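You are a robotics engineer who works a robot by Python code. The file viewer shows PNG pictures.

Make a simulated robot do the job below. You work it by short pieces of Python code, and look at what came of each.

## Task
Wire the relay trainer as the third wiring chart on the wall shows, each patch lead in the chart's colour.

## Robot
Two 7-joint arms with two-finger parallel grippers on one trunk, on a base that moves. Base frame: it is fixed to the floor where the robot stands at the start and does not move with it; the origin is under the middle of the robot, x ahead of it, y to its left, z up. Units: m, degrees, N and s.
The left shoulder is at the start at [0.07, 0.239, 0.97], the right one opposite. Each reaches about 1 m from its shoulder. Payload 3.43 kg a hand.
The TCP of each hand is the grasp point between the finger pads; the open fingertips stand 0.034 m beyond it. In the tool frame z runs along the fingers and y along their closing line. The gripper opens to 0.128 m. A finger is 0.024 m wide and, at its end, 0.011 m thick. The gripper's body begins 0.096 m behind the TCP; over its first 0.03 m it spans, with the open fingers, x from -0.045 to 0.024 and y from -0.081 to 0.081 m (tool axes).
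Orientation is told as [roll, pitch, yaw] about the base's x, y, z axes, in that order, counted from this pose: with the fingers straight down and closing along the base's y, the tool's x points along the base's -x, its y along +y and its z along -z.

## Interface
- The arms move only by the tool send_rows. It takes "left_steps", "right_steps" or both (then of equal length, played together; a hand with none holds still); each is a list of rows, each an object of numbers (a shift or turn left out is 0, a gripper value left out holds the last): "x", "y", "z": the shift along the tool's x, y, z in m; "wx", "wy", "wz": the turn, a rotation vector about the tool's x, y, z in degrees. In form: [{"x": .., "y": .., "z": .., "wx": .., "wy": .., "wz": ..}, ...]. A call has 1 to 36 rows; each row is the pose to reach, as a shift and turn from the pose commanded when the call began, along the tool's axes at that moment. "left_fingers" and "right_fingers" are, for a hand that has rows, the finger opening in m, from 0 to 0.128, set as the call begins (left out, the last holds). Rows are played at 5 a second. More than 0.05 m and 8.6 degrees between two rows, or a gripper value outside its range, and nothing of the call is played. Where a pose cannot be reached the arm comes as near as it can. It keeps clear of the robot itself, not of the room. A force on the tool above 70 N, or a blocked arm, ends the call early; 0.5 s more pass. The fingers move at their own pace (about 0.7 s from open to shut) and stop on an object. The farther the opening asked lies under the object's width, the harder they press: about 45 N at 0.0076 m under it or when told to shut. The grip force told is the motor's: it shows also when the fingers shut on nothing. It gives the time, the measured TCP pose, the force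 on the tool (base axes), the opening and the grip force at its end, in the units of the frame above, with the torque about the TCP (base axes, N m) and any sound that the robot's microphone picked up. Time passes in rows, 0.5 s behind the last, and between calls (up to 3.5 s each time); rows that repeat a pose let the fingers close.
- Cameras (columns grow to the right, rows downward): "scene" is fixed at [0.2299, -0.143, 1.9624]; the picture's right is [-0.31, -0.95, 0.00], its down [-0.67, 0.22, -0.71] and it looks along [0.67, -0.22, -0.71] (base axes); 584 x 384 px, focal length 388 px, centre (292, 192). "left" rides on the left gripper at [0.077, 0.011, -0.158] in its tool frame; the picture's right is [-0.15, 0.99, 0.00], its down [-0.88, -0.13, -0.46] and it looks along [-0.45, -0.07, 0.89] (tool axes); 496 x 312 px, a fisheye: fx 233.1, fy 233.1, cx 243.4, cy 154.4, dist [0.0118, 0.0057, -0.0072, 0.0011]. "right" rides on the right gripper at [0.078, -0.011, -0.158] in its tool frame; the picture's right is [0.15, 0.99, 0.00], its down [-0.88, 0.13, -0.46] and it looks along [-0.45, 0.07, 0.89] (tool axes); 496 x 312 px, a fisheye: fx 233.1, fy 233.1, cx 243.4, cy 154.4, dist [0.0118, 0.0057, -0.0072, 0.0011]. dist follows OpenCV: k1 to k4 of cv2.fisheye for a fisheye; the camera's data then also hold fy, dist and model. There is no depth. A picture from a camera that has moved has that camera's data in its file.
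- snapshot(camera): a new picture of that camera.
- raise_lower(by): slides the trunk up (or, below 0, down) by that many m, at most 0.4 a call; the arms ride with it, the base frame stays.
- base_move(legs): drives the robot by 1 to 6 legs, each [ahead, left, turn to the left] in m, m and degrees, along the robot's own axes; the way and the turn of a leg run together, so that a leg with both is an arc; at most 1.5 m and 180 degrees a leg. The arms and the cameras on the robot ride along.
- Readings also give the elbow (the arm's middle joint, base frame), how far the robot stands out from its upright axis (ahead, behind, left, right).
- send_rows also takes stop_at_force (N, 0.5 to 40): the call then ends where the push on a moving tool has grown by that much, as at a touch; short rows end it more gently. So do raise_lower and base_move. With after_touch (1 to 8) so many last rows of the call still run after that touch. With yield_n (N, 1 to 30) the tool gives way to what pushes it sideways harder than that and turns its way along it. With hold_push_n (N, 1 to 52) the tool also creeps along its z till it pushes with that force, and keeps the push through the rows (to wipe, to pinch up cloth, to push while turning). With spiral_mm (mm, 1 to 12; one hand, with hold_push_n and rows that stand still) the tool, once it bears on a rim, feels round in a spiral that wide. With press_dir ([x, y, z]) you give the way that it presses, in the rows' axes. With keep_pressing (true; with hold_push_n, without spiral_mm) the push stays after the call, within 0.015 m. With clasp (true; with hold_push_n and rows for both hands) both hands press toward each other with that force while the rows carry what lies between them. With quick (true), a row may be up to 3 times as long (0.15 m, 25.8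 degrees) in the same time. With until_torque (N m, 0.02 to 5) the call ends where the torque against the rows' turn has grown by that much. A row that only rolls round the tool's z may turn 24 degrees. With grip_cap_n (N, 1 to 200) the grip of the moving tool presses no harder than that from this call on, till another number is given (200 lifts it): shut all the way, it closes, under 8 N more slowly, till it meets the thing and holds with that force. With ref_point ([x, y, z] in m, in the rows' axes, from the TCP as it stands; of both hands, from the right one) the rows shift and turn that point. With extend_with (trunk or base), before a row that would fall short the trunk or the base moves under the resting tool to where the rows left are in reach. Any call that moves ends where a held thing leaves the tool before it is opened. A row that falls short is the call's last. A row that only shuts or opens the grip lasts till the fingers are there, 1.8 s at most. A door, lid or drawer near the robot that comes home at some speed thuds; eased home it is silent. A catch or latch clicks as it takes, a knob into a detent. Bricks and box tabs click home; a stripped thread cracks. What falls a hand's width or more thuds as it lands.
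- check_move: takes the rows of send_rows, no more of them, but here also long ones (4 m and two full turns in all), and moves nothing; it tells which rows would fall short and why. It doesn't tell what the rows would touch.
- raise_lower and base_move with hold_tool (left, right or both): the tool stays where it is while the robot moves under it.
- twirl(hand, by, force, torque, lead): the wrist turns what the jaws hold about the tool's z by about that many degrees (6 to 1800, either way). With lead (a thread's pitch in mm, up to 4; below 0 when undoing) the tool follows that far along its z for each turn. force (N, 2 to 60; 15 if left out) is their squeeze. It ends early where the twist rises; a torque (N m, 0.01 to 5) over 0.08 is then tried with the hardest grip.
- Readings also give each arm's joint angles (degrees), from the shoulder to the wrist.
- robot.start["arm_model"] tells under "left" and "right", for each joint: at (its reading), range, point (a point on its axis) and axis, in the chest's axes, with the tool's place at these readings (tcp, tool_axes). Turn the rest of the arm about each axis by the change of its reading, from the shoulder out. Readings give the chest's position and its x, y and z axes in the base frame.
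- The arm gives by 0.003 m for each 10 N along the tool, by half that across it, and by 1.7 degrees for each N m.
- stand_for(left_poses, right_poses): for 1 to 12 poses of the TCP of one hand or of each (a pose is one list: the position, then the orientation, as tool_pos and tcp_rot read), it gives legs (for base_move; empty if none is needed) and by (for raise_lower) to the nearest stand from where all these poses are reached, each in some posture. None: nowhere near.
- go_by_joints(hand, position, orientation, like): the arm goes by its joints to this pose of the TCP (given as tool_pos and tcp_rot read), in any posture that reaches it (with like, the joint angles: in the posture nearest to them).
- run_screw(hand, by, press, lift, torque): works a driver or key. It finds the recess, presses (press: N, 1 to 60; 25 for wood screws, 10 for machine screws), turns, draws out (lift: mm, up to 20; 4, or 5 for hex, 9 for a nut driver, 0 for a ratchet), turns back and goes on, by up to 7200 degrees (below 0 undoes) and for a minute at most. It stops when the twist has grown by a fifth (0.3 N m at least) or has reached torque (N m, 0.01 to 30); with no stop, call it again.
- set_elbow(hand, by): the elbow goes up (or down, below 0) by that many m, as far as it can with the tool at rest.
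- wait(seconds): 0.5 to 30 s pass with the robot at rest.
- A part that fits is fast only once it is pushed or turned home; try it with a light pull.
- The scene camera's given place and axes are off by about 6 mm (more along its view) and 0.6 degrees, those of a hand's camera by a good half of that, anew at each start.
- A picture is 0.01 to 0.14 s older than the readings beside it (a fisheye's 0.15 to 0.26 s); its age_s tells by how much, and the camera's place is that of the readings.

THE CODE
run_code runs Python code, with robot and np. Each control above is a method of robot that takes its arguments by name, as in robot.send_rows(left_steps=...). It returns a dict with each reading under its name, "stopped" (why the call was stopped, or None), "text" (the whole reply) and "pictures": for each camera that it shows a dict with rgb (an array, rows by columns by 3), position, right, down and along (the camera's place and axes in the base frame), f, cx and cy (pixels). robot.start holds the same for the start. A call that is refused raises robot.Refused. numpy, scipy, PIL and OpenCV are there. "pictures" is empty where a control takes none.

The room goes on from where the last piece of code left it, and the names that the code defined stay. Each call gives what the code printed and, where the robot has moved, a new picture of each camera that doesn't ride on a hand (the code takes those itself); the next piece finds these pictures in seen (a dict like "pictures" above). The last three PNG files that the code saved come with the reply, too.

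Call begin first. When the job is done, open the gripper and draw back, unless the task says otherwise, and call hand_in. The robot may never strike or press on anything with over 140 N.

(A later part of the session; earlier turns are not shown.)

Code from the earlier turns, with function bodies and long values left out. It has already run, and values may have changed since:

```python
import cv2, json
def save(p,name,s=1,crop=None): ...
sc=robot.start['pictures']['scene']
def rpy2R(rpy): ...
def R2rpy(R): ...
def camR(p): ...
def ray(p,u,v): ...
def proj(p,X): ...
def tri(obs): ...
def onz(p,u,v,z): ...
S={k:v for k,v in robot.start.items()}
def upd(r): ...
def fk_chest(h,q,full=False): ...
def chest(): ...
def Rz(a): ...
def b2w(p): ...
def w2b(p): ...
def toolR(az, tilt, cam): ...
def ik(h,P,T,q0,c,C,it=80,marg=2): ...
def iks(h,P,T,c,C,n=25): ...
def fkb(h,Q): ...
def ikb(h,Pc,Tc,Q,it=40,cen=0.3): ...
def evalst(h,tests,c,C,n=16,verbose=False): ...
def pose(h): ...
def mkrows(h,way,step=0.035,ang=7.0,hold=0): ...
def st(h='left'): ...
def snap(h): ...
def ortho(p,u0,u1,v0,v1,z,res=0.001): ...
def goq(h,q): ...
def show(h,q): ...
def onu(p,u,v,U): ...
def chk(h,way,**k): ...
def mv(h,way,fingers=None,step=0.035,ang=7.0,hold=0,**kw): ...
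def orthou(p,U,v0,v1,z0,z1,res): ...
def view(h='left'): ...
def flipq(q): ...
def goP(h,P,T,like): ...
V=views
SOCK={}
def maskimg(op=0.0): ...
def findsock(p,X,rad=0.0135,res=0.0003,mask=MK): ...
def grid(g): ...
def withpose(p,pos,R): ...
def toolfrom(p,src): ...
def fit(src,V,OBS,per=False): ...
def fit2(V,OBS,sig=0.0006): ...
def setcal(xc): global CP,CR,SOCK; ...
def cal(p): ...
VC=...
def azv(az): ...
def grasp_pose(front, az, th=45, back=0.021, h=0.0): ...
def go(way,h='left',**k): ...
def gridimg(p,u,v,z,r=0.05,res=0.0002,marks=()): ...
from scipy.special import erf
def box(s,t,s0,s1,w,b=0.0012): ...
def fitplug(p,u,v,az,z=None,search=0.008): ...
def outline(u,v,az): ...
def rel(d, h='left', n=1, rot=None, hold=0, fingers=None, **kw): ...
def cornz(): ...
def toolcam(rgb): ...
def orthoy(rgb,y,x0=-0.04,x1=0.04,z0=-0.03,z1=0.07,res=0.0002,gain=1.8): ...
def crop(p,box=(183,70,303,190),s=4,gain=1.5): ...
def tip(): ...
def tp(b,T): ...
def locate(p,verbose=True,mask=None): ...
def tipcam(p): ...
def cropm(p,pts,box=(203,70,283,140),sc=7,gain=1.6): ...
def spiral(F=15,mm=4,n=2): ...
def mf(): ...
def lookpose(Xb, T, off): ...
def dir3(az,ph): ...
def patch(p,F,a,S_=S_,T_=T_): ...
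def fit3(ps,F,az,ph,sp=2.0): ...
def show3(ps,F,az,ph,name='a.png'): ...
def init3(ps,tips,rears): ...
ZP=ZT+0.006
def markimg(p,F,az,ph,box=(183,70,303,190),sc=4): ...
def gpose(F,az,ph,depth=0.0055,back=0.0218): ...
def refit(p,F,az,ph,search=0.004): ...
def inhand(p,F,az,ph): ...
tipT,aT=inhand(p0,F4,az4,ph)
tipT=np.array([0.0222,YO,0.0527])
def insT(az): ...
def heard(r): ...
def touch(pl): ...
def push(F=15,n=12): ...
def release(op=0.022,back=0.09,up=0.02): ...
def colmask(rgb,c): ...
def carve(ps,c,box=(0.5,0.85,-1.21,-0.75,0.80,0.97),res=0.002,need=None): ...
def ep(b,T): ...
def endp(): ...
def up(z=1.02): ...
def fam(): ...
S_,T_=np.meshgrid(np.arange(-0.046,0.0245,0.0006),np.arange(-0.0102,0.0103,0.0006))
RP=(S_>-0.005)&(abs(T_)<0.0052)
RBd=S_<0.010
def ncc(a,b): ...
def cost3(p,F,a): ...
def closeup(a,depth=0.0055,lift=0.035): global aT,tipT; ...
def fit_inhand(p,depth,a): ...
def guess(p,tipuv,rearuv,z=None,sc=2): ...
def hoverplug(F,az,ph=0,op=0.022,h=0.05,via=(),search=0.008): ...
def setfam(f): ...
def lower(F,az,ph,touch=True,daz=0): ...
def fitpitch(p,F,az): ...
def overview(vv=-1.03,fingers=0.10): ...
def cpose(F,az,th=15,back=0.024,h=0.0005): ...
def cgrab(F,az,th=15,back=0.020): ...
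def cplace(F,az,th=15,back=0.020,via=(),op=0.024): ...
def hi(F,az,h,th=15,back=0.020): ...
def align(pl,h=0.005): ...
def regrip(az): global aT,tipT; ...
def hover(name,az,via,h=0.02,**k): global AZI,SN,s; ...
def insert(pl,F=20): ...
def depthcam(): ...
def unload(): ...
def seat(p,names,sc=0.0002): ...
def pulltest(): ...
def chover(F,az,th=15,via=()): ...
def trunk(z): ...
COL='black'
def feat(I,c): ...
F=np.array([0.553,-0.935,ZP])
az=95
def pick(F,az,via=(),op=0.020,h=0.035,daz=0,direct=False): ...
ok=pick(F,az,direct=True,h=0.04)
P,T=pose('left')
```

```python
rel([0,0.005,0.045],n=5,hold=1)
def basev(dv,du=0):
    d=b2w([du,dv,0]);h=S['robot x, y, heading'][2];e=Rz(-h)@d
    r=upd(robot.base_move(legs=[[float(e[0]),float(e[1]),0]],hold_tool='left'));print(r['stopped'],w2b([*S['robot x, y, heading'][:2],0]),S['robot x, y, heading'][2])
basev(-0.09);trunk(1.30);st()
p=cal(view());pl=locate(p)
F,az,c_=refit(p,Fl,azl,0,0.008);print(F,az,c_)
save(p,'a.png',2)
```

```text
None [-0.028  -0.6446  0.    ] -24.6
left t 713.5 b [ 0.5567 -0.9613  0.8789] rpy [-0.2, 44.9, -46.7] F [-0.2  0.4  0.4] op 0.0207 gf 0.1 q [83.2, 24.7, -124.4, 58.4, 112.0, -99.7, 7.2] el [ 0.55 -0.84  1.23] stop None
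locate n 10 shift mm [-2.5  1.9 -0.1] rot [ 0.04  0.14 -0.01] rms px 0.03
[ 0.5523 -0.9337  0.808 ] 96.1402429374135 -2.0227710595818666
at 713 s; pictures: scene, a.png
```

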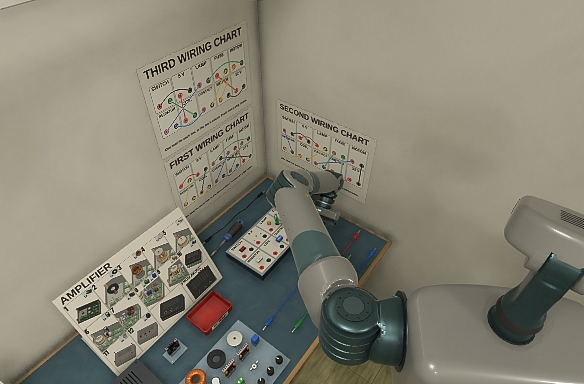

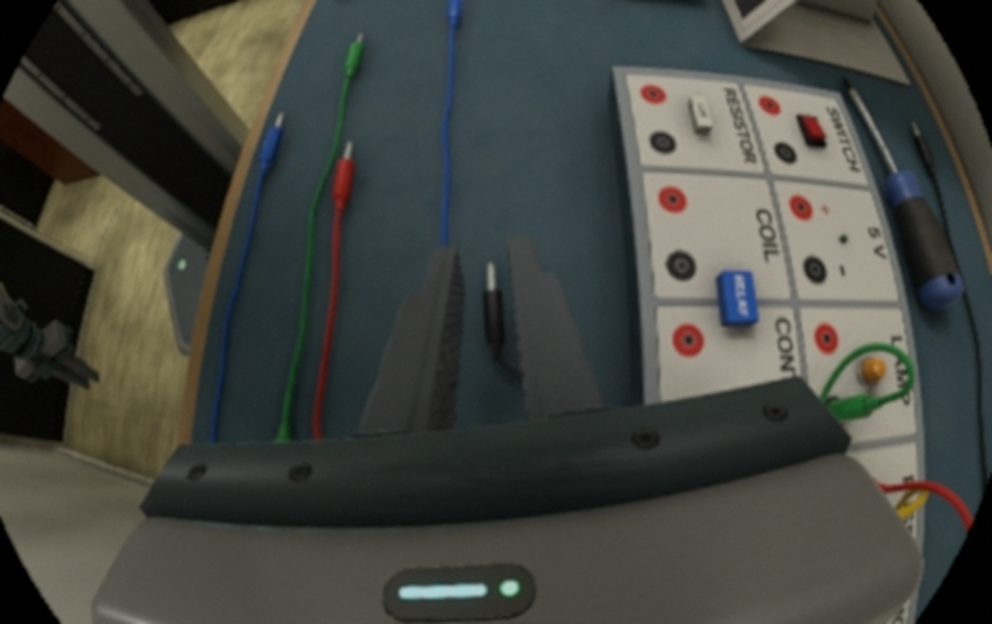

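```python
RK=abs(T_)<0.0086
def cost3(p,F,a):
    if 'f32' not in p: p['f32']=p['rgb'].astype(np.float32)
    Fw=b2w(F);aw=b2w(a);d=Fw-0.01*aw-p['position'];d/=np.linalg.norm(d)
    n=np.cross(d,aw);sn=np.linalg.norm(n);n/=sn;cot=(d@aw)/sn;s,t=S_,T_
    uv=proj(p,Fw+s[...,None]*aw+t[...,None]*n).astype(np.float32)
    I=cv2.remap(p['f32'],uv[...,0],uv[...,1],cv2.INTER_LINEAR)
    e=np.sqrt(np.clip(0.006**2-t**2,0,None))*cot;b=0.0013;bs=b/sn
    def bx(s0,s1,w): return 0.25*(erf((s-s0)/bs)-erf((s-s1)/bs))*(erf((t+w)/b)-erf((t-w)/b))
    body=bx(-0.030-abs(e),abs(e),0.006);pin=bx(-0.01,0.0155,0.002)*(1-body if cot>0 else 0.5*(1+erf(s/bs)))
    if cot<=0: body=body*(1-pin)
    body=np.maximum(body,np.maximum(bx(-0.040,-0.02,0.0034),bx(-0.07,-0.03,0.0019)))
    c=-ncc(I.min(-1)[RP],pin[RP])
    if COL=='black':
        h=np.clip(((I[...,0]-0.5*(I[...,1]+I[...,2]))/(I.sum(-1)+5)+0.07)/0.08,0,1.1)
        return c-1.5*ncc(h[RK],np.clip(body+pin,0,1)[RK])
    return c-1.5*ncc(feat(I,COL)[RBd],body[RBd])
ok=pick(F,az,direct=True,h=0.03);print(ok)
```

```text
left t 715.0 b [ 0.5539 -0.9687  0.8627] rpy [-0.2, 45.0, -48.8] F [-0.3 -0.8  1.1] op 0.0207 gf 0.0 q [81.1, 22.5, -124.2, 55.1, 110.6, -99.4, 4.8] el [ 0.54 -0.85  1.22] stop None
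[ 0.5519 -0.9332  0.808 ] 96.0 -2.05
refit [ 0.5511 -0.9331  0.808 ] 95.4 -1.9
touched corner [ 0.5512 -0.9543  0.8021]
front ahead of corner 0.0200  axis above corner 0.0058  y 0.0003 axis [ 0.708 -0.001  0.706]
pitch -5.0
left t 723.0 b [ 0.5536 -0.9673  0.8672] rpy [0.6, 44.9, -49.2] F [-0.7 -0.3 -0.1] op 0.0096 gf 44.8 q [81.4, 23.4, -122.9, 57.4, 108.7, -100.0, 6.1] el [ 0.54 -0.85  1.22] stop None
in hand: front 20.6 cost -1.70
[0.0178 0.0016 0.0521]
True
at 723 s; pictures: scene, a.png
```

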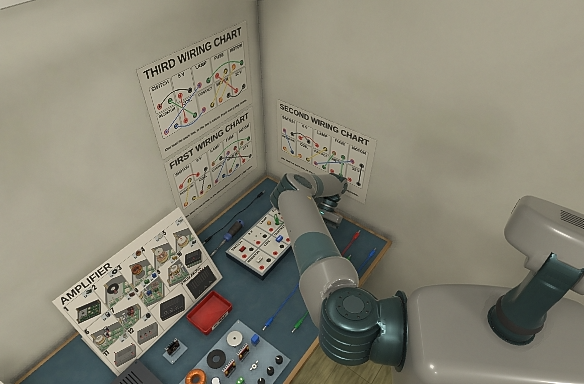

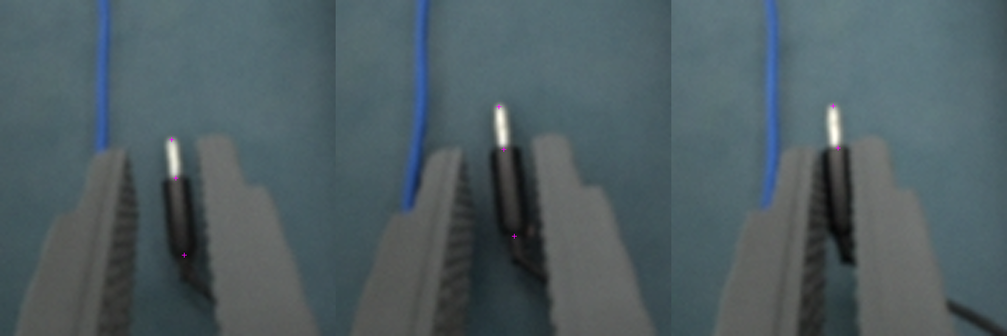

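```python
s=SOCK['B7'];SN='B7';AZI=-3
go([tp([0.55,-0.96,0.88],toolR(110,10,'up')),tp([0.56,-1.03,0.885],toolR(-35,25,'down')),tp([0.58,-1.075,0.87],toolR(-8,43,'down')),tp([0.612,-1.079,0.852],insT(AZI))],step=0.02,ang=6,hold=2);st()
pl=locate(cal(view()));save(pl,'l.png',2)
```

```text
left t 728.5 b [ 0.5865 -1.0794  0.9006] rpy [0.2, -45.1, 31.8] F [ 0.6  0.  -0.6] op 0.0096 gf 44.9 q [84.5, 28.5, -119.1, 93.0, 46.7, -88.6, 135.1] el [ 0.57 -0.82  1.25] stop None
locate n 4 shift mm [0.4 0.3 0.6] rot [ 0.05 -0.02 -0.01] rms px 0.03
at 728 s; pictures: scene, l.png
```

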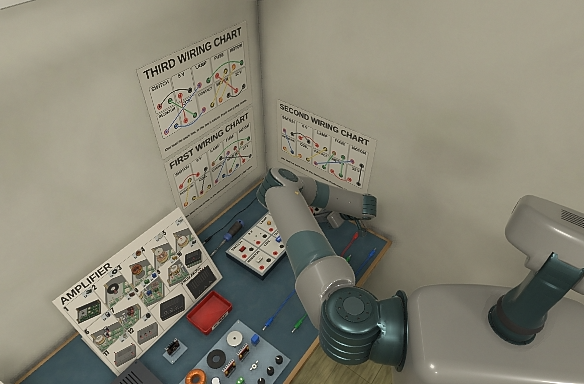

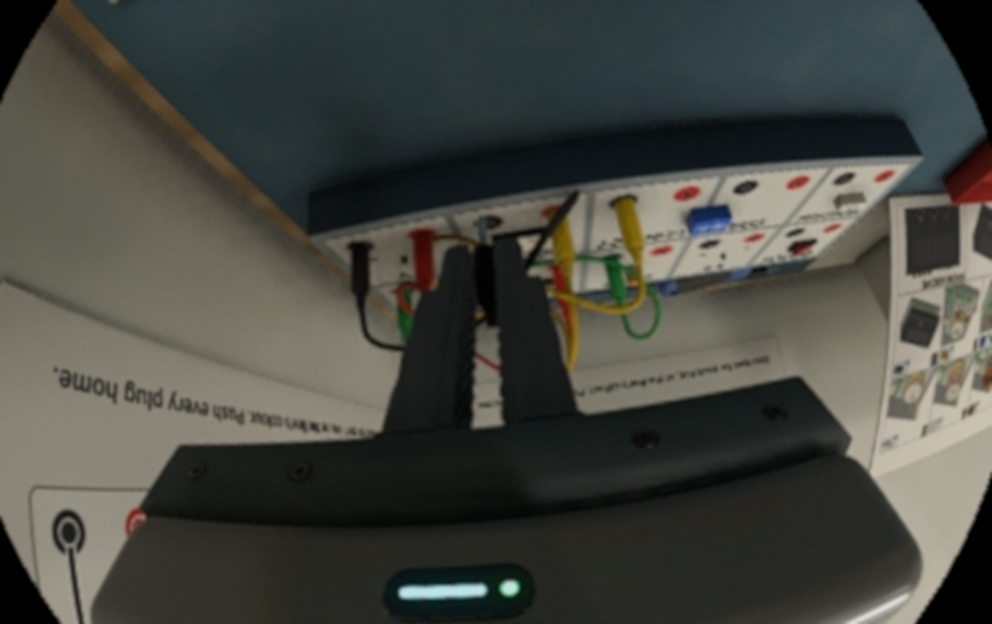

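```python
e=s+[0,0,0.012]-tipcam(pl)
r_=rel(e,n=10,hold=2,stop_at_force=3);print(heard(r_));st()
pl=locate(cal(view()));print(tipcam(pl)-s)
save(cropm(pl,[s,tipcam(pl)],(163,60,323,180),5),'b.png')
```

```text
[]
left t 731.0 b [ 0.623  -1.0783  0.8975] rpy [0.3, -44.9, 31.7] F [ 0.3 -0.3  0.4] op 0.0096 gf 44.7 q [84.2, 30.8, -118.9, 89.8, 45.5, -85.1, 131.4] el [ 0.58 -0.81  1.25] stop None
locate n 6 shift mm [0.4 0.5 0. ] rot [ 0.02 -0.06 -0.  ] rms px 0.06
[0.0006 0.0018 0.0113]
at 731 s; pictures: scene, b.png
```

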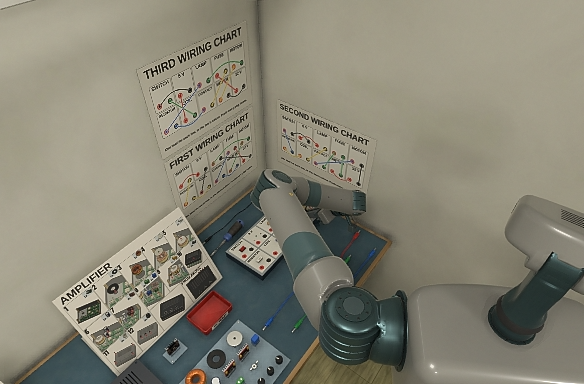

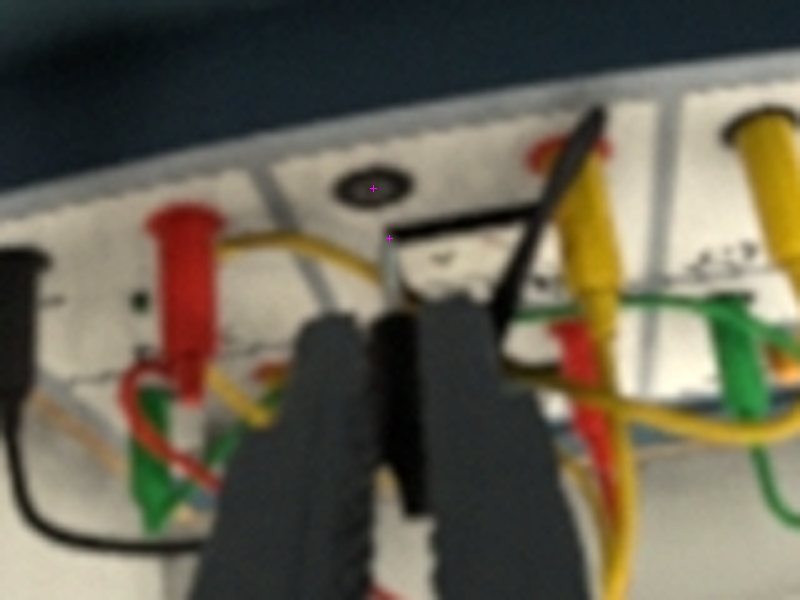

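```python
r_=rel([0,-0.0018,-0.004],n=2)
r_=rel([0.011,0,0],n=5,hold=1,stop_at_force=3);print(heard(r_))
pl=locate(cal(view()));r_=rel(s+[0,0,0.007]-tipcam(pl),n=4,hold=2)
pl=locate(cal(view()));print(tipcam(pl)-s)
ok=insert(pl);print(ok)
if ok:
    p=release(op=0.019,back=0.08,up=0.01);pa=locate(p);save(pa,'b.png',2)
```

```text
[]
locate n 6 shift mm [-1.  -0.2  0.1] rot [0.08 0.02 0.03] rms px 0.08
locate n 6 shift mm [0.7 0.5 0.4] rot [ 0.1  -0.   -0.05] rms px 0.04
[ 0.0018 -0.0009  0.0071]
locate n 6 shift mm [ 1.2 -0.5  0.7] rot [ 0.11 -0.   -0.04] rms px 0.05
tip-s [-0.0003  0.0009  0.0058]
["stopped in row 11 (left hand): the force on the tool changed by as much as was asked; the commanded pose now lies on the row's line, as far along as the tool got"]
locate n 7 shift mm [ 1.5  0.7 -0. ] rot [ 0.07 -0.03  0.01] rms px 0.08
touch tip-s [-0.0012 -0.0002 -0.0012] F [0.  1.2 0.3]
['the left tool went since the first touch: [-0.0017, -0.0007, -0.0158]', 'heard: snap', 'stopped in row 2 (left hand): it sank and bears again, or is held from two sides; the commanded pose is now the measured one']
locate n 8 shift mm [ 0.5  0.4 -0.6] rot [ 0.06 -0.21 -0.2 ] rms px 0.14
end tip-s [-0.0002  0.0005 -0.0168]
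pull [-2.2  2.3 -2.7] depth -0.0166 -> -0.0162, pushed again -0.0168 []
True
[]
locate n 4 shift mm [ 0.8  0.3 -0.4] rot [-0.02 -0.02 -0.04] rms px 0.1
at 757 s; pictures: scene, a.png, b.png
```

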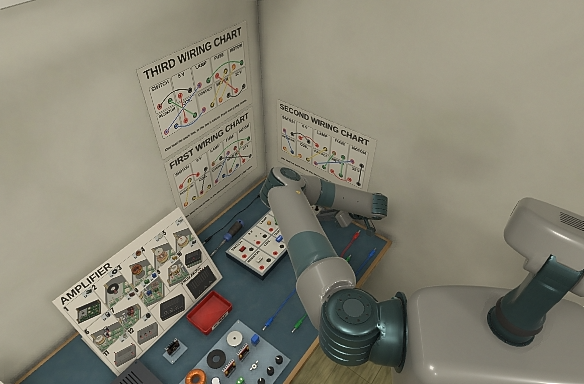

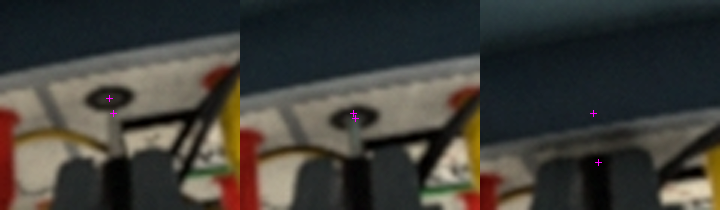

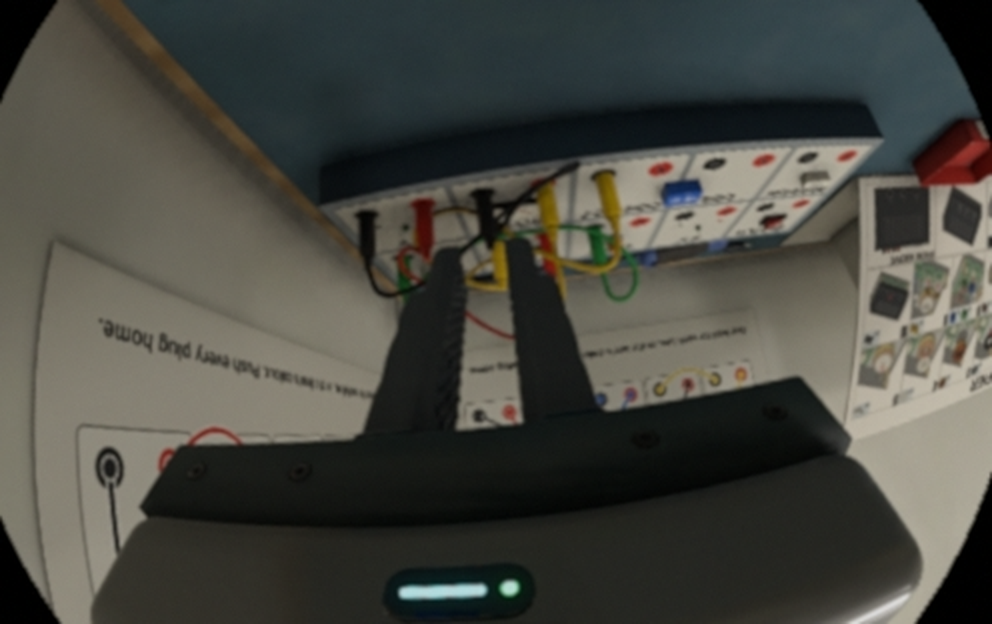

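```python
X,e=tri([(sc,535/3,622/3),(V[0] and cal(V[0]),0,0)]) if False else (None,None)
print('board top corner',[w2b(onz(sc,535/3,622/3,z)) for z in(1.0,1.05,1.1)])
print('bottom corner',w2b(tri([(VC[4],823/2,141/2),(VC[6],708/2,130/2),(VC[1],287/2,429/2)])[0]),'support rear',w2b(tri([(VC[4],746/2,269/2),(VC[6],692/2,285/2),(VC[1],160/2,291/2)])[0]))
print('handle',w2b(tri([(VC[0],290/2,362/2),(VC[1],335/2,137/2),(VC[2],137/2,347/2),(VC[5],733/2,192/2)])[0]))
setfam(1)
c,C=chest()
for zc in(1.3,1.22,1.15):
    c2=c.copy();c2[2]=zc
    P,T=gpose(np.array([0.896,-1.119,ZP]),-78,0)
    print(zc,[(round(o[0]),o[1].round().tolist(),o[2].round(2).tolist()) for o in iks('left',P,T,c2,C,10)[:2]])
```

```text
board top corner [array([ 0.949 , -0.7304,  1.    ]), array([ 0.9053, -0.7054,  1.05  ]), array([ 0.8615, -0.6804,  1.1   ])]
bottom corner [ 0.7411 -0.7151  0.8096] support rear [ 0.9274 -0.7192  0.8099]
handle [ 0.8509 -0.9316  0.8217]
left t 767.2 b [ 0.4696 -0.9504  1.0797] rpy [-45.1, 0.3, 20.2] F [-0.2  0.3  1.1] op 0.0189 gf 0.0 q [101.0, 77.2, -112.8, 134.7, -111.5, 36.2, -69.1] el [ 0.63 -0.48  1.31] stop None
1.3 []
1.22 [(26, [71.0, 42.0, -94.0, 28.0, 138.0, -37.0, 122.0], [0.61, -0.72, 1.11]), (14, [57.0, 25.0, 24.0, 28.0, -150.0, 63.0, -62.0], [0.56, -0.77, 1.04])]
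1.15 [(25, [79.0, 13.0, 98.0, 41.0, 139.0, 70.0, -86.0], [0.53, -0.86, 1.07]), (12, [57.0, 25.0, 24.0, 41.0, -152.0, 73.0, -55.0], [0.55, -0.77, 0.97])]
at 767 s; pictures: scene
```

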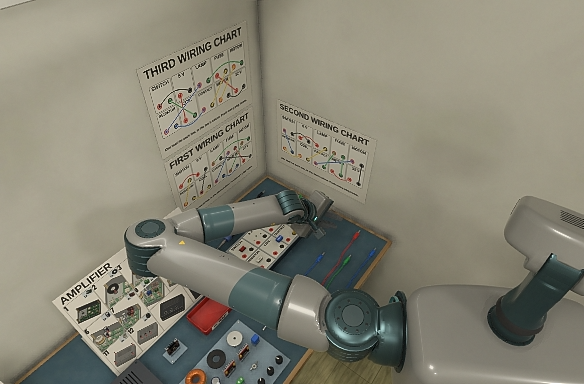

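```python
go([(b2w([0.66,-1.02,1.06]),toolR(-85,35,'up'))]);st()
trunk(1.19);st()
F=np.array([0.896,-1.119,ZP]);az=-90
P,T=gpose(F,-79,0)
go([(P+b2w([-0.05,0,0.17]),T),(P+[0,0,0.10],T),(P+[0,0,0.05],T)],fingers=0.026,hold=2,step=0.025);st()
p=cal(view());F,az,c_=refit(p,F,az,0,0.010);print(F,az,c_)
save(p,'a.png',1.6);save(markimg(p,F,az,0),'b.png')
```

```text
left t 771.0 b [ 0.6596 -1.021   1.0606] rpy [-0.2, 35.0, 129.5] F [ 0.3 -0.2  0.6] op 0.0189 gf 0.1 q [96.6, 67.5, -105.6, 103.5, -97.8, 45.9, 13.6] el [ 0.65 -0.55  1.31] stop None
left t 773.3 b [ 0.6606 -1.0211  1.0605] rpy [-0.2, 35.0, 129.5] F [-0.7 -0.7 -0.7] op 0.0189 gf 0.0 q [107.6, 67.4, -102.8, 102.9, -89.2, 57.4, 10.9] el [ 0.64 -0.55  1.24] stop None
left t 776.8 b [ 0.8921 -1.0855  0.8815] rpy [0.0, 45.1, 136.1] F [-0.4  0.5  0.3] op 0.0257 gf 0.1 q [77.1, 49.4, -88.5, 41.7, -59.5, 40.3, -43.6] el [ 0.63 -0.68  1.12] stop None
[ 0.8996 -1.121   0.808 ] -91.19657497022203 -2.180438873083187
at 777 s; pictures: scene, a.png, b.png
```

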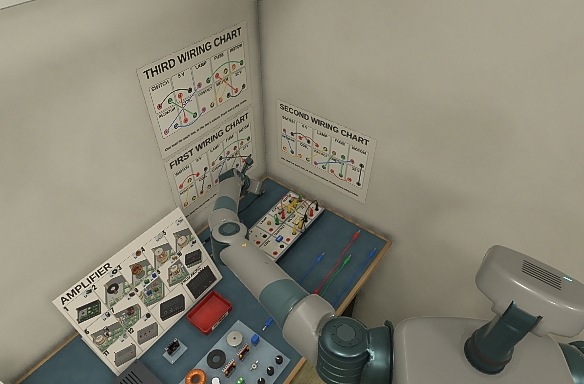

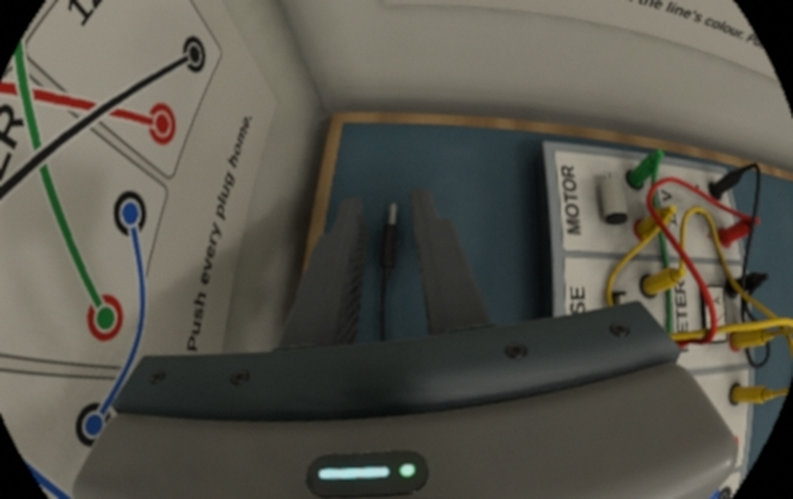

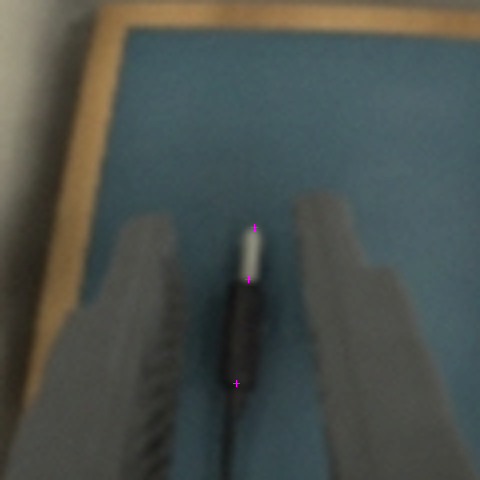

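```python
F,az,p,t,a,tch=lower(F,az,0,daz=11);m1=markimg(p,F,az,0);print(fitpitch(p,F,az)[2])
if tch:
    m2=closeup(a);save(np.hstack([m1,m2]),'a.png',0.8)
else: save(m1,'a.png')
```

```text
refit [ 0.8995 -1.1206  0.808 ] -91.0 -2.1
touched corner [ 0.9037 -1.0975  0.802 ]
front ahead of corner 0.0235  axis above corner 0.0060  y 0.0047 axis [0.7   0.184 0.69 ]
0.0
left t 786.5 b [ 0.9007 -1.0848  0.8693] rpy [-0.2, 44.8, 134.3] F [0. 0. 0.] op 0.0093 gf 45.5 q [75.2, 46.4, -84.8, 34.1, -57.1, 43.9, -51.2] el [ 0.62 -0.7   1.11] stop None
in hand: front 24.4 cost -1.79
[0.0207 0.0016 0.0547]
at 786 s; pictures: scene, a.png
```

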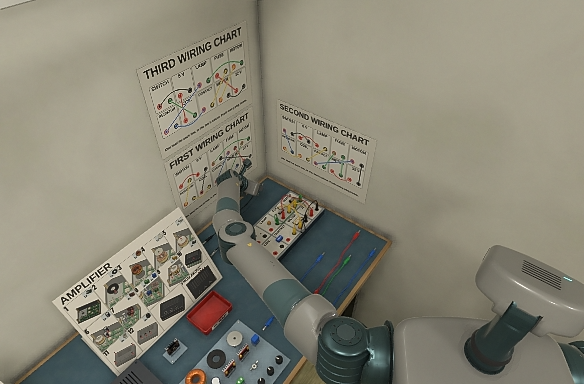

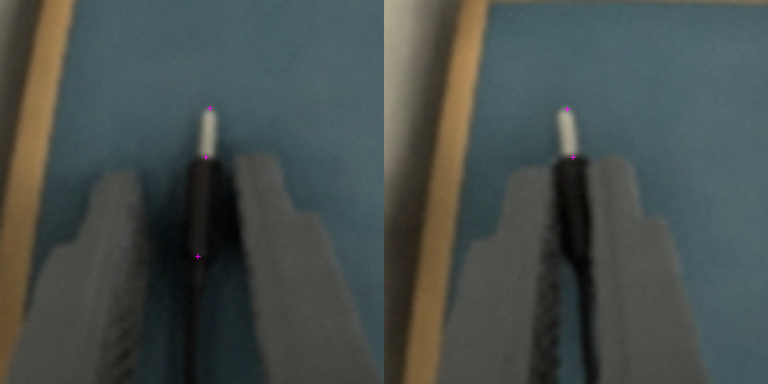

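```python
T=toolR(-79,42,'up')
go([tp([0.90,-1.09,0.90],T),tp([0.90,-1.02,0.99],T),tp([0.90,-0.95,1.03],T)],step=0.015,hold=1,stop_at_force=5);st()
r_=upd(robot.raise_lower(by=0.19,stop_at_force=5));st();print(tip())
p=cal(view());save(p,'a.png',1.6)
```

```text
left t 797.8 b [ 0.8899 -0.8994  1.0563] rpy [0.3, 42.1, 136.4] F [-0.1  0.1  0.6] op 0.0093 gf 44.8 q [96.1, 76.1, -90.9, 71.2, -71.2, 57.1, -28.9] el [ 0.64 -0.49  1.2 ] stop None
left t 810.1 b [ 0.8904 -0.8985  1.2454] rpy [0.3, 42.1, 136.4] F [-0.5 -0.  -0.6] op 0.0093 gf 45.1 q [97.8, 76.1, -92.5, 71.1, -70.8, 57.3, -29.0] el [ 0.64 -0.49  1.39] stop None
[ 0.8988 -0.9498  1.2187]
at 810 s; pictures: scene, a.png
```

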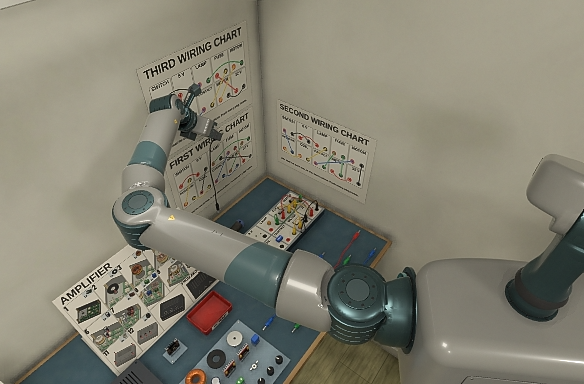

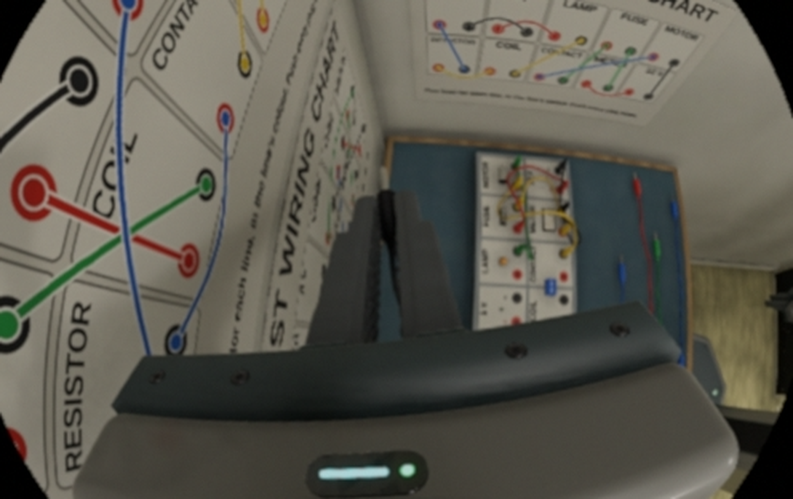

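```python
s2=seen['scene']
print(onu(s2,218,212,0.89),onu(s2,213,180,0.89),proj(s2,b2w(tip())))
T=toolR(-100,25,'up')
go([tp([0.80,-0.95,1.21],toolR(-85,35,'up')),tp([0.56,-0.88,1.16],T)],step=0.012,ang=4,hold=4);st()
s3=snap('scene')
save(np.hstack([crop(s2,(170,110,270,230),4,1.3),crop(s3,(230,170,330,290),4,1.3)]),'a.png')
```

```text
[ 0.89   -0.8435  0.9158] [ 0.89   -0.8493  1.0707] [226.7132 128.6433]
left t 817.4 b [ 0.5693 -0.8396  1.1991] rpy [0.0, 25.1, 115.1] F [-0.5 -0.4 -0.6] op 0.0093 gf 44.8 q [96.4, 87.8, -89.4, 127.9, -85.6, 70.4, 0.0] el [ 0.61 -0.41  1.38] stop None
at 818 s; pictures: scene, a.png
```

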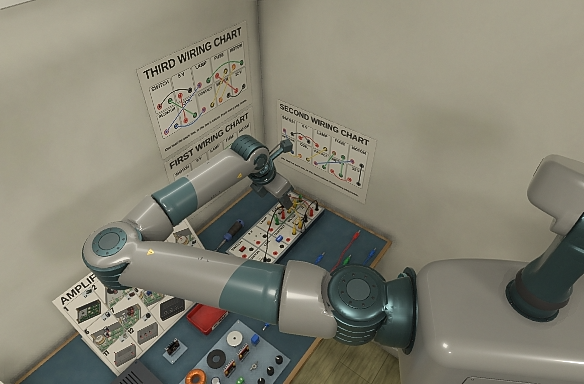

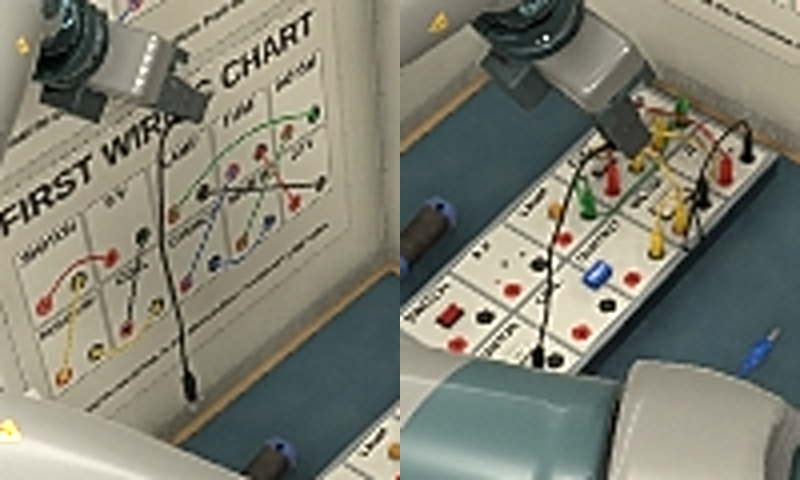

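```python
print([w2b(onz(s3,264.75,259.5,z)) for z in(0.90,0.92,0.94)])
def tl(b,T): return (b2w(b)-T@(tipT-0.056*aT),T)
P,T=pose('left');print('held tail',w2b(P+T@(tipT-0.056*aT)))
go([tp([0.505,-0.86,1.13],T),tp([0.505,-0.86,1.085],T)],step=0.008,hold=3);st()
s3=snap('scene');m1=crop(s3,(230,210,330,330),4,1.3)
go([tl([0.55,-0.845,1.06],toolR(-110,15,'up')),tl([0.62,-0.85,1.02],toolR(-135,0,'up')),tl([0.67,-0.885,0.98],toolR(15,25,'down')),tl([0.70,-0.91,0.95],toolR(0,42,'down'))],step=0.012,ang=5,hold=1);st()
pl=hover('T3',-5,[])
save(pl,'l.png',2)
```

```text
[array([ 0.6289, -0.7938,  0.9   ]), array([ 0.619 , -0.7835,  0.92  ]), array([ 0.6092, -0.7733,  0.94  ])]
held tail [ 0.5696 -0.8286  1.177 ]
left t 824.8 b [ 0.514  -0.8205  1.1248] rpy [-0.3, 24.6, 115.1] F [ 0.  -0.1 -1. ] op 0.0093 gf 44.9 q [87.3, 89.5, -94.3, 138.1, -99.7, 61.0, 9.9] el [ 0.6  -0.4   1.37] stop None
left t 830.8 b [ 0.6747 -0.9141  0.9489] rpy [-0.3, -42.1, 35.0] F [ 0.   0.  -0.7] op 0.0093 gf 44.8 q [79.4, 52.9, -117.0, 107.5, -144.5, 84.7, -47.3] el [ 0.63 -0.65  1.31] stop None
left t 832.1 b [ 0.7027 -0.9244  0.9114] rpy [0.0, -45.6, 29.9] F [-0.1 -0.7  0.1] op 0.0093 gf 45.1 q [75.7, 51.0, -119.1, 100.4, -151.7, 78.7, -48.6] el [ 0.63 -0.66  1.29] stop None
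locate n 6 shift mm [-0.5  0.8  0. ] rot [0.02 0.02 0.11] rms px 0.06
tip-s [0.0004 0.0032 0.0215]
at 832 s; pictures: scene, l.png
```

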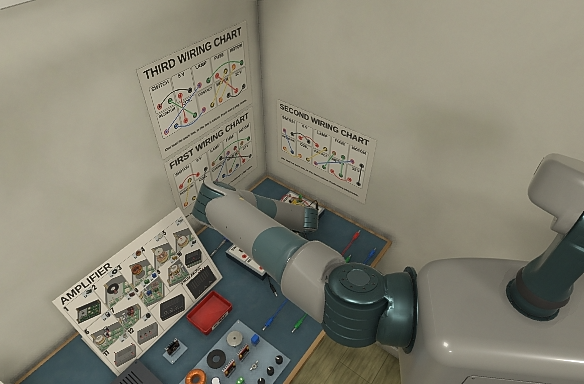

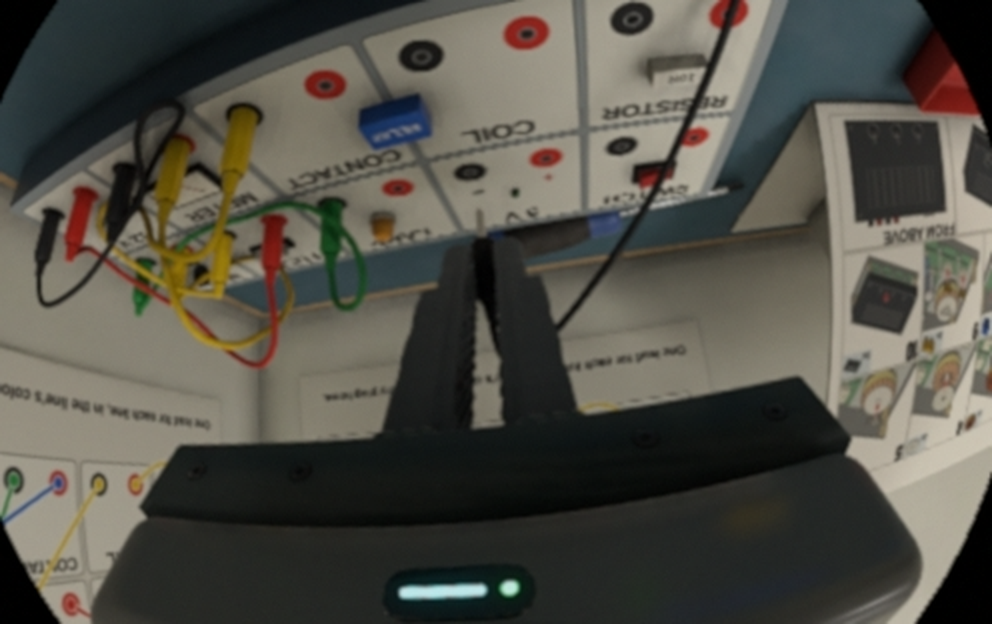

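```python
tipT[1]=0.001
ok=insert(pl);print(ok)
if ok:
    p=release(op=0.019)
    go([(b2w([0.60,-0.90,1.0]),toolR(0,20,'down')),lookpose([0.56,-0.84,ZP],toolR(0,0,'down'),[0.045,0,0.16])],hold=2);st()
    pc=locate(cal(view()));save(gridimg(pc,0.58,-0.84,ZP,0.17,0.0005),'b.png')
```

```text
locate n 7 shift mm [ 1.2 -0.5  1.7] rot [ 0.06 -0.04  0.03] rms px 0.07
tip-s [ 0.0008 -0.0008  0.0045]
[]
locate n 7 shift mm [ 0.5 -0.3  0.9] rot [0.04 0.01 0.02] rms px 0.08
touch tip-s [ 0.0002  0.0003 -0.0053] F [ 0.8 -0.4  2.9]
['heard: snap']
locate n 6 shift mm [ 0.2  0.4 -0. ] rot [ 0.16 -0.02  0.06] rms px 0.12
end tip-s [ 0.0004  0.0002 -0.0175]
pull [ 1.9 -2.1 -2.4] depth -0.0175 -> -0.0175, pushed again -0.0176 []
True
[]
left t 862.0 b [ 0.6066 -0.8423  0.9669] rpy [0.1, 0.1, 34.9] F [ 0.2  0.1 -0.5] op 0.0186 gf 0.1 q [81.7, 69.6, -107.3, 109.9, -102.0, 67.7, -77.5] el [ 0.64 -0.53  1.34] stop None
locate n 3 shift mm [-0.   0.5  0.2] rot [ 0.04 -0.01 -0.01] rms px 0.08
at 862 s; pictures: scene, a.png, b.png
```

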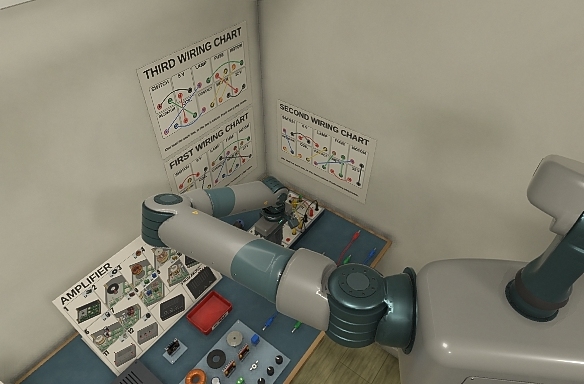

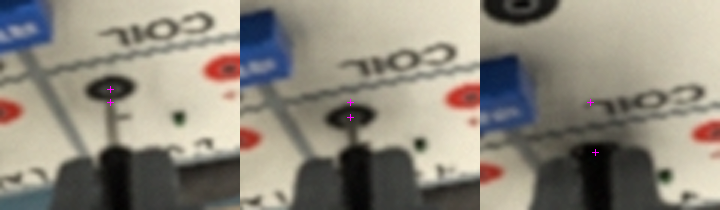

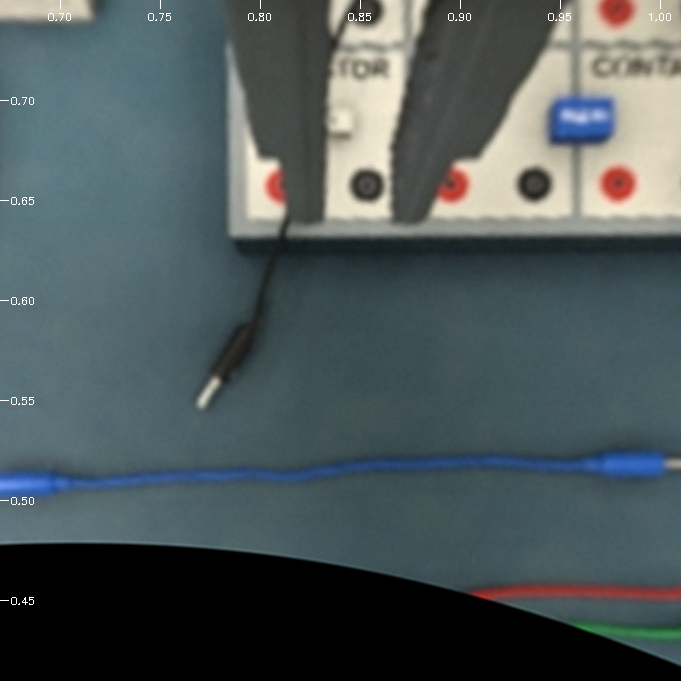

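```python
F,az,c_=refit(pc,np.array([0.561,-0.779,ZP]),150,0,0.004);print(F,az,c_,fitpitch(pc,F,az))
up(1.03);basev(0.10);trunk(1.33)
setfam(-1)
P,T=cpose(F,az,15)
go([(b2w([0.55,-0.85,1.02]),toolR(150,10,'up')),(P+[0,0,0.12],T),(P+b2w(0.012*dir3(az,0))+[0,0,0.045],T)],fingers=0.024,hold=2);st()
p=cal(view());F,az,c_=refit(p,F,az,0,0.008);print(F,az,c_,fitpitch(p,F,az))
save(markimg(p,F,az,0,(143,50,343,220),2.5),'a.png')
```

```text
[ 0.5597 -0.7776  0.808 ] 146.91183172115788 -2.2024685832004294 (array([ 0.5592, -0.7787,  0.815 ]), np.float64(149.52486985897622), np.float64(-13.456796023869119), np.float64(-2.2224289696142847))
None [-0.0262 -0.542   0.    ] -24.4
left t 875.5 b [ 0.4695 -0.9502  1.0806] rpy [-44.8, 0.0, 20.2] F [-0.2  0.5  0.6] op 0.0186 gf 0.1 q [95.2, 62.1, -111.3, 122.0, 63.0, -32.4, 117.8] el [ 0.64 -0.49  1.34] stop None
left t 878.9 b [ 0.563  -0.7828  0.8781] rpy [-0.1, 15.0, 1.8] F [0.3 0.1 0. ] op 0.0239 gf 0.1 q [88.1, 55.1, -123.5, 95.7, 100.4, -61.6, 60.7] el [ 0.64 -0.54  1.3 ] stop None
[ 0.5612 -0.7775  0.808 ] 146.50501770977274 -2.1831706397654935 (array([ 0.5608, -0.7771,  0.8134]), np.float64(146.15140273060624), np.float64(-10.278001188178116), np.float64(-2.186858232399491))
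at 879 s; pictures: scene, a.png
```

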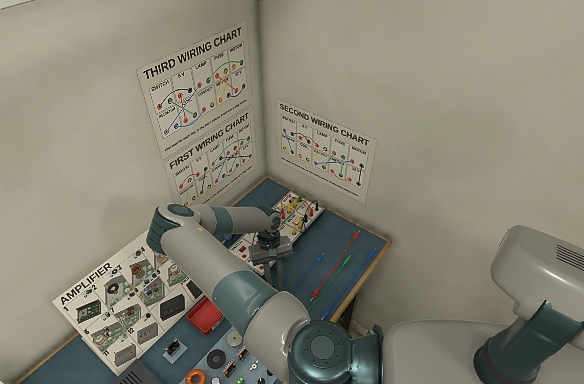

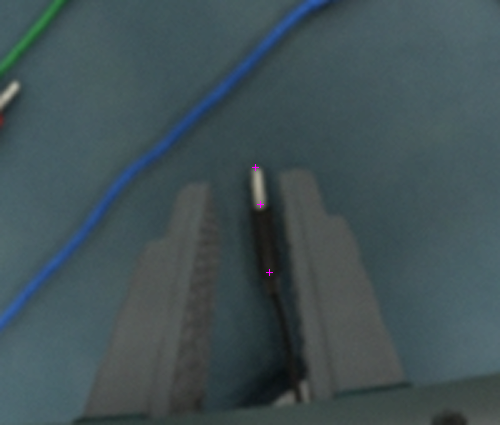

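```python
cgrab(F,az,15,0.020)
rel([0,0,0.012],n=2)
F=np.array([0.538,-0.795,ZP]);az=126
cplace(F,az,15,0.020,op=0.022)
ok=pick(F,az,direct=True,h=0.04);print(ok)
```

```text
touched [ 0.5821 -0.7923  0.8032]
opening 0.0097
touched [ 0.5465 -0.8115  0.8044]
left t 893.9 b [ 0.5582 -0.8241  0.8745] rpy [0.2, 44.6, -18.7] F [ 0.2 -0.5 -0.3] op 0.0201 gf 0.0 q [77.6, 33.1, -119.1, 55.8, 121.2, -95.5, 22.1] el [ 0.58 -0.69  1.23] stop None
[ 0.5339 -0.7933  0.808 ] 133.4 -2.19
refit [ 0.5351 -0.794   0.808 ] 134.3 -2.13
touched corner [ 0.5488 -0.8108  0.8032]
front ahead of corner 0.0218  axis above corner 0.0048  y -0.0005 axis [0.71  0.004 0.705]
pitch -3.5
left t 902.0 b [ 0.5565 -0.8186  0.8674] rpy [-0.1, 44.9, -10.5] F [-0.4  0.1 -0.8] op 0.0095 gf 44.9 q [75.4, 35.8, -115.5, 55.7, 123.0, -94.5, 27.2] el [ 0.59 -0.67  1.23] stop None
in hand: front 22.0 cost -1.67
[0.0189 0.0016 0.0531]
True
at 902 s; pictures: scene, a.png
```

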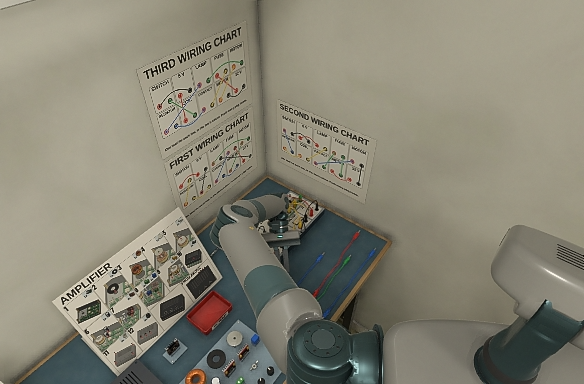

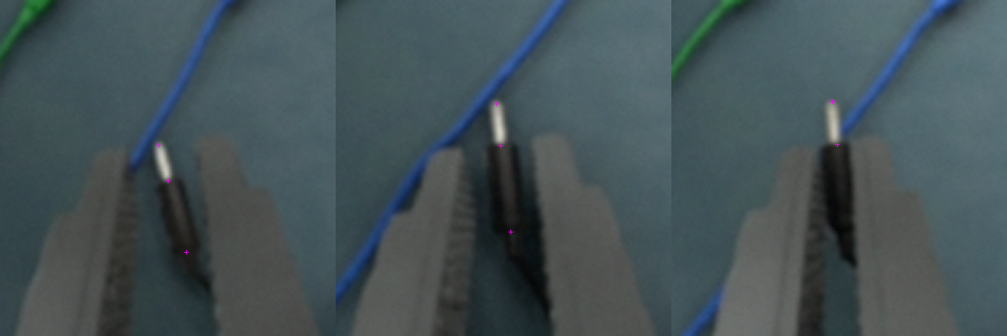

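```python
pl=hover('T0',-12,[tp([0.57,-0.80,0.89],toolR(150,10,'up')),tp([0.65,-0.79,0.90],toolR(-20,25,'down')),tp([0.75,-0.80,0.90],toolR(-15,42,'down')),tp([0.83,-0.82,0.90],toolR(-12,45,'down')),tp([0.76,-0.815,0.88],insT(-12)),tp([0.727,-0.813,0.875],insT(-12))])
save(pl,'l.png',2)
```

```text
left t 908.5 b [ 0.7041 -0.8108  0.9073] rpy [0.3, -45.2, 22.7] F [-0.3  0.1 -0.7] op 0.0094 gf 44.9 q [81.0, 57.0, -121.6, 108.0, 25.8, -76.2, 125.6] el [ 0.64 -0.52  1.28] stop None
locate n 9 shift mm [-0.2  0.3  1.3] rot [0.07 0.   0.05] rms px 0.05
tip-s [ 0.0021 -0.0006  0.021 ]
at 908 s; pictures: scene, l.png
```

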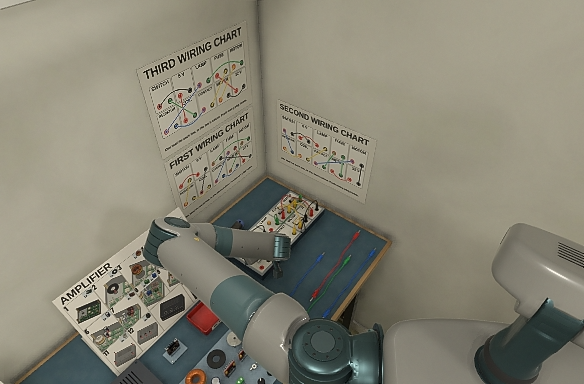

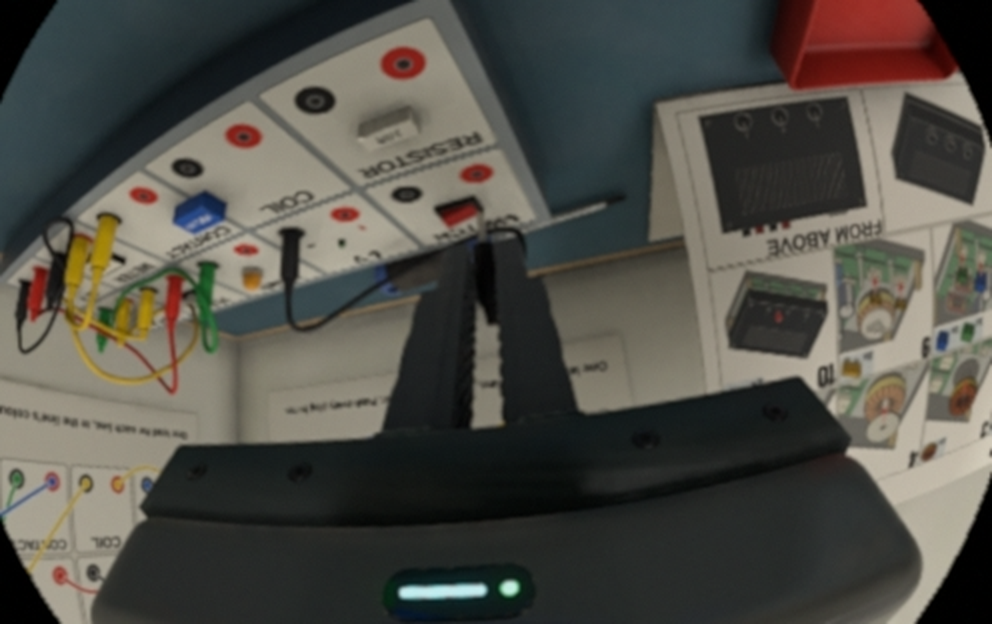

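```python
ok=insert(pl);print(ok)
if ok:
    p=release(op=0.019);pa=locate(p)
    go([(b2w([0.62,-0.86,1.0]),toolR(-10,15,'down')),(b2w([0.70,-0.87,1.0]),toolR(-10,5,'down'))],hold=2,fingers=0.11);st()
    pb=cal(view());save(np.hstack([crop(pa,(60,0,340,200),2,1.4),crop(pb,(100,0,380,200),2,1.2)]),'b.png')
```

```text
locate n 8 shift mm [ 0.3 -0.6  1.9] rot [ 0.03 -0.08 -0.03] rms px 0.06
tip-s [-0.0004  0.0009  0.0057]
["stopped in row 13 (left hand): the force on the tool changed by as much as was asked; the commanded pose now lies on the row's line, as far along as the tool got"]
locate n 8 shift mm [ 1.2 -1.5 -0.5] rot [ 0.09 -0.06  0.01] rms px 0.08
touch tip-s [-0.0004  0.0009 -0.0044] F [1.7 2.8 1.9]
['heard: snap']
locate n 7 shift mm [ 1.  -0.6 -0. ] rot [ 0.06 -0.02  0.01] rms px 0.05
end tip-s [-0.0003  0.0009 -0.0169]
pull [ 2.1  3.7 -1.7] depth -0.0167 -> -0.0168, pushed again -0.0170 []
True
[]
locate n 7 shift mm [ 0.3  0.2 -0.5] rot [ 0.02 -0.    0.05] rms px 0.03
left t 936.4 b [ 0.7005 -0.8696  0.9998] rpy [-0.2, -5.0, 25.2] F [-0.8 -0.6 -0.1] op 0.1099 gf 0.1 q [88.7, 56.1, -103.2, 85.5, 85.2, -74.5, 80.5] el [ 0.64 -0.54  1.32] stop None
at 936 s; pictures: scene, a.png, b.png
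```

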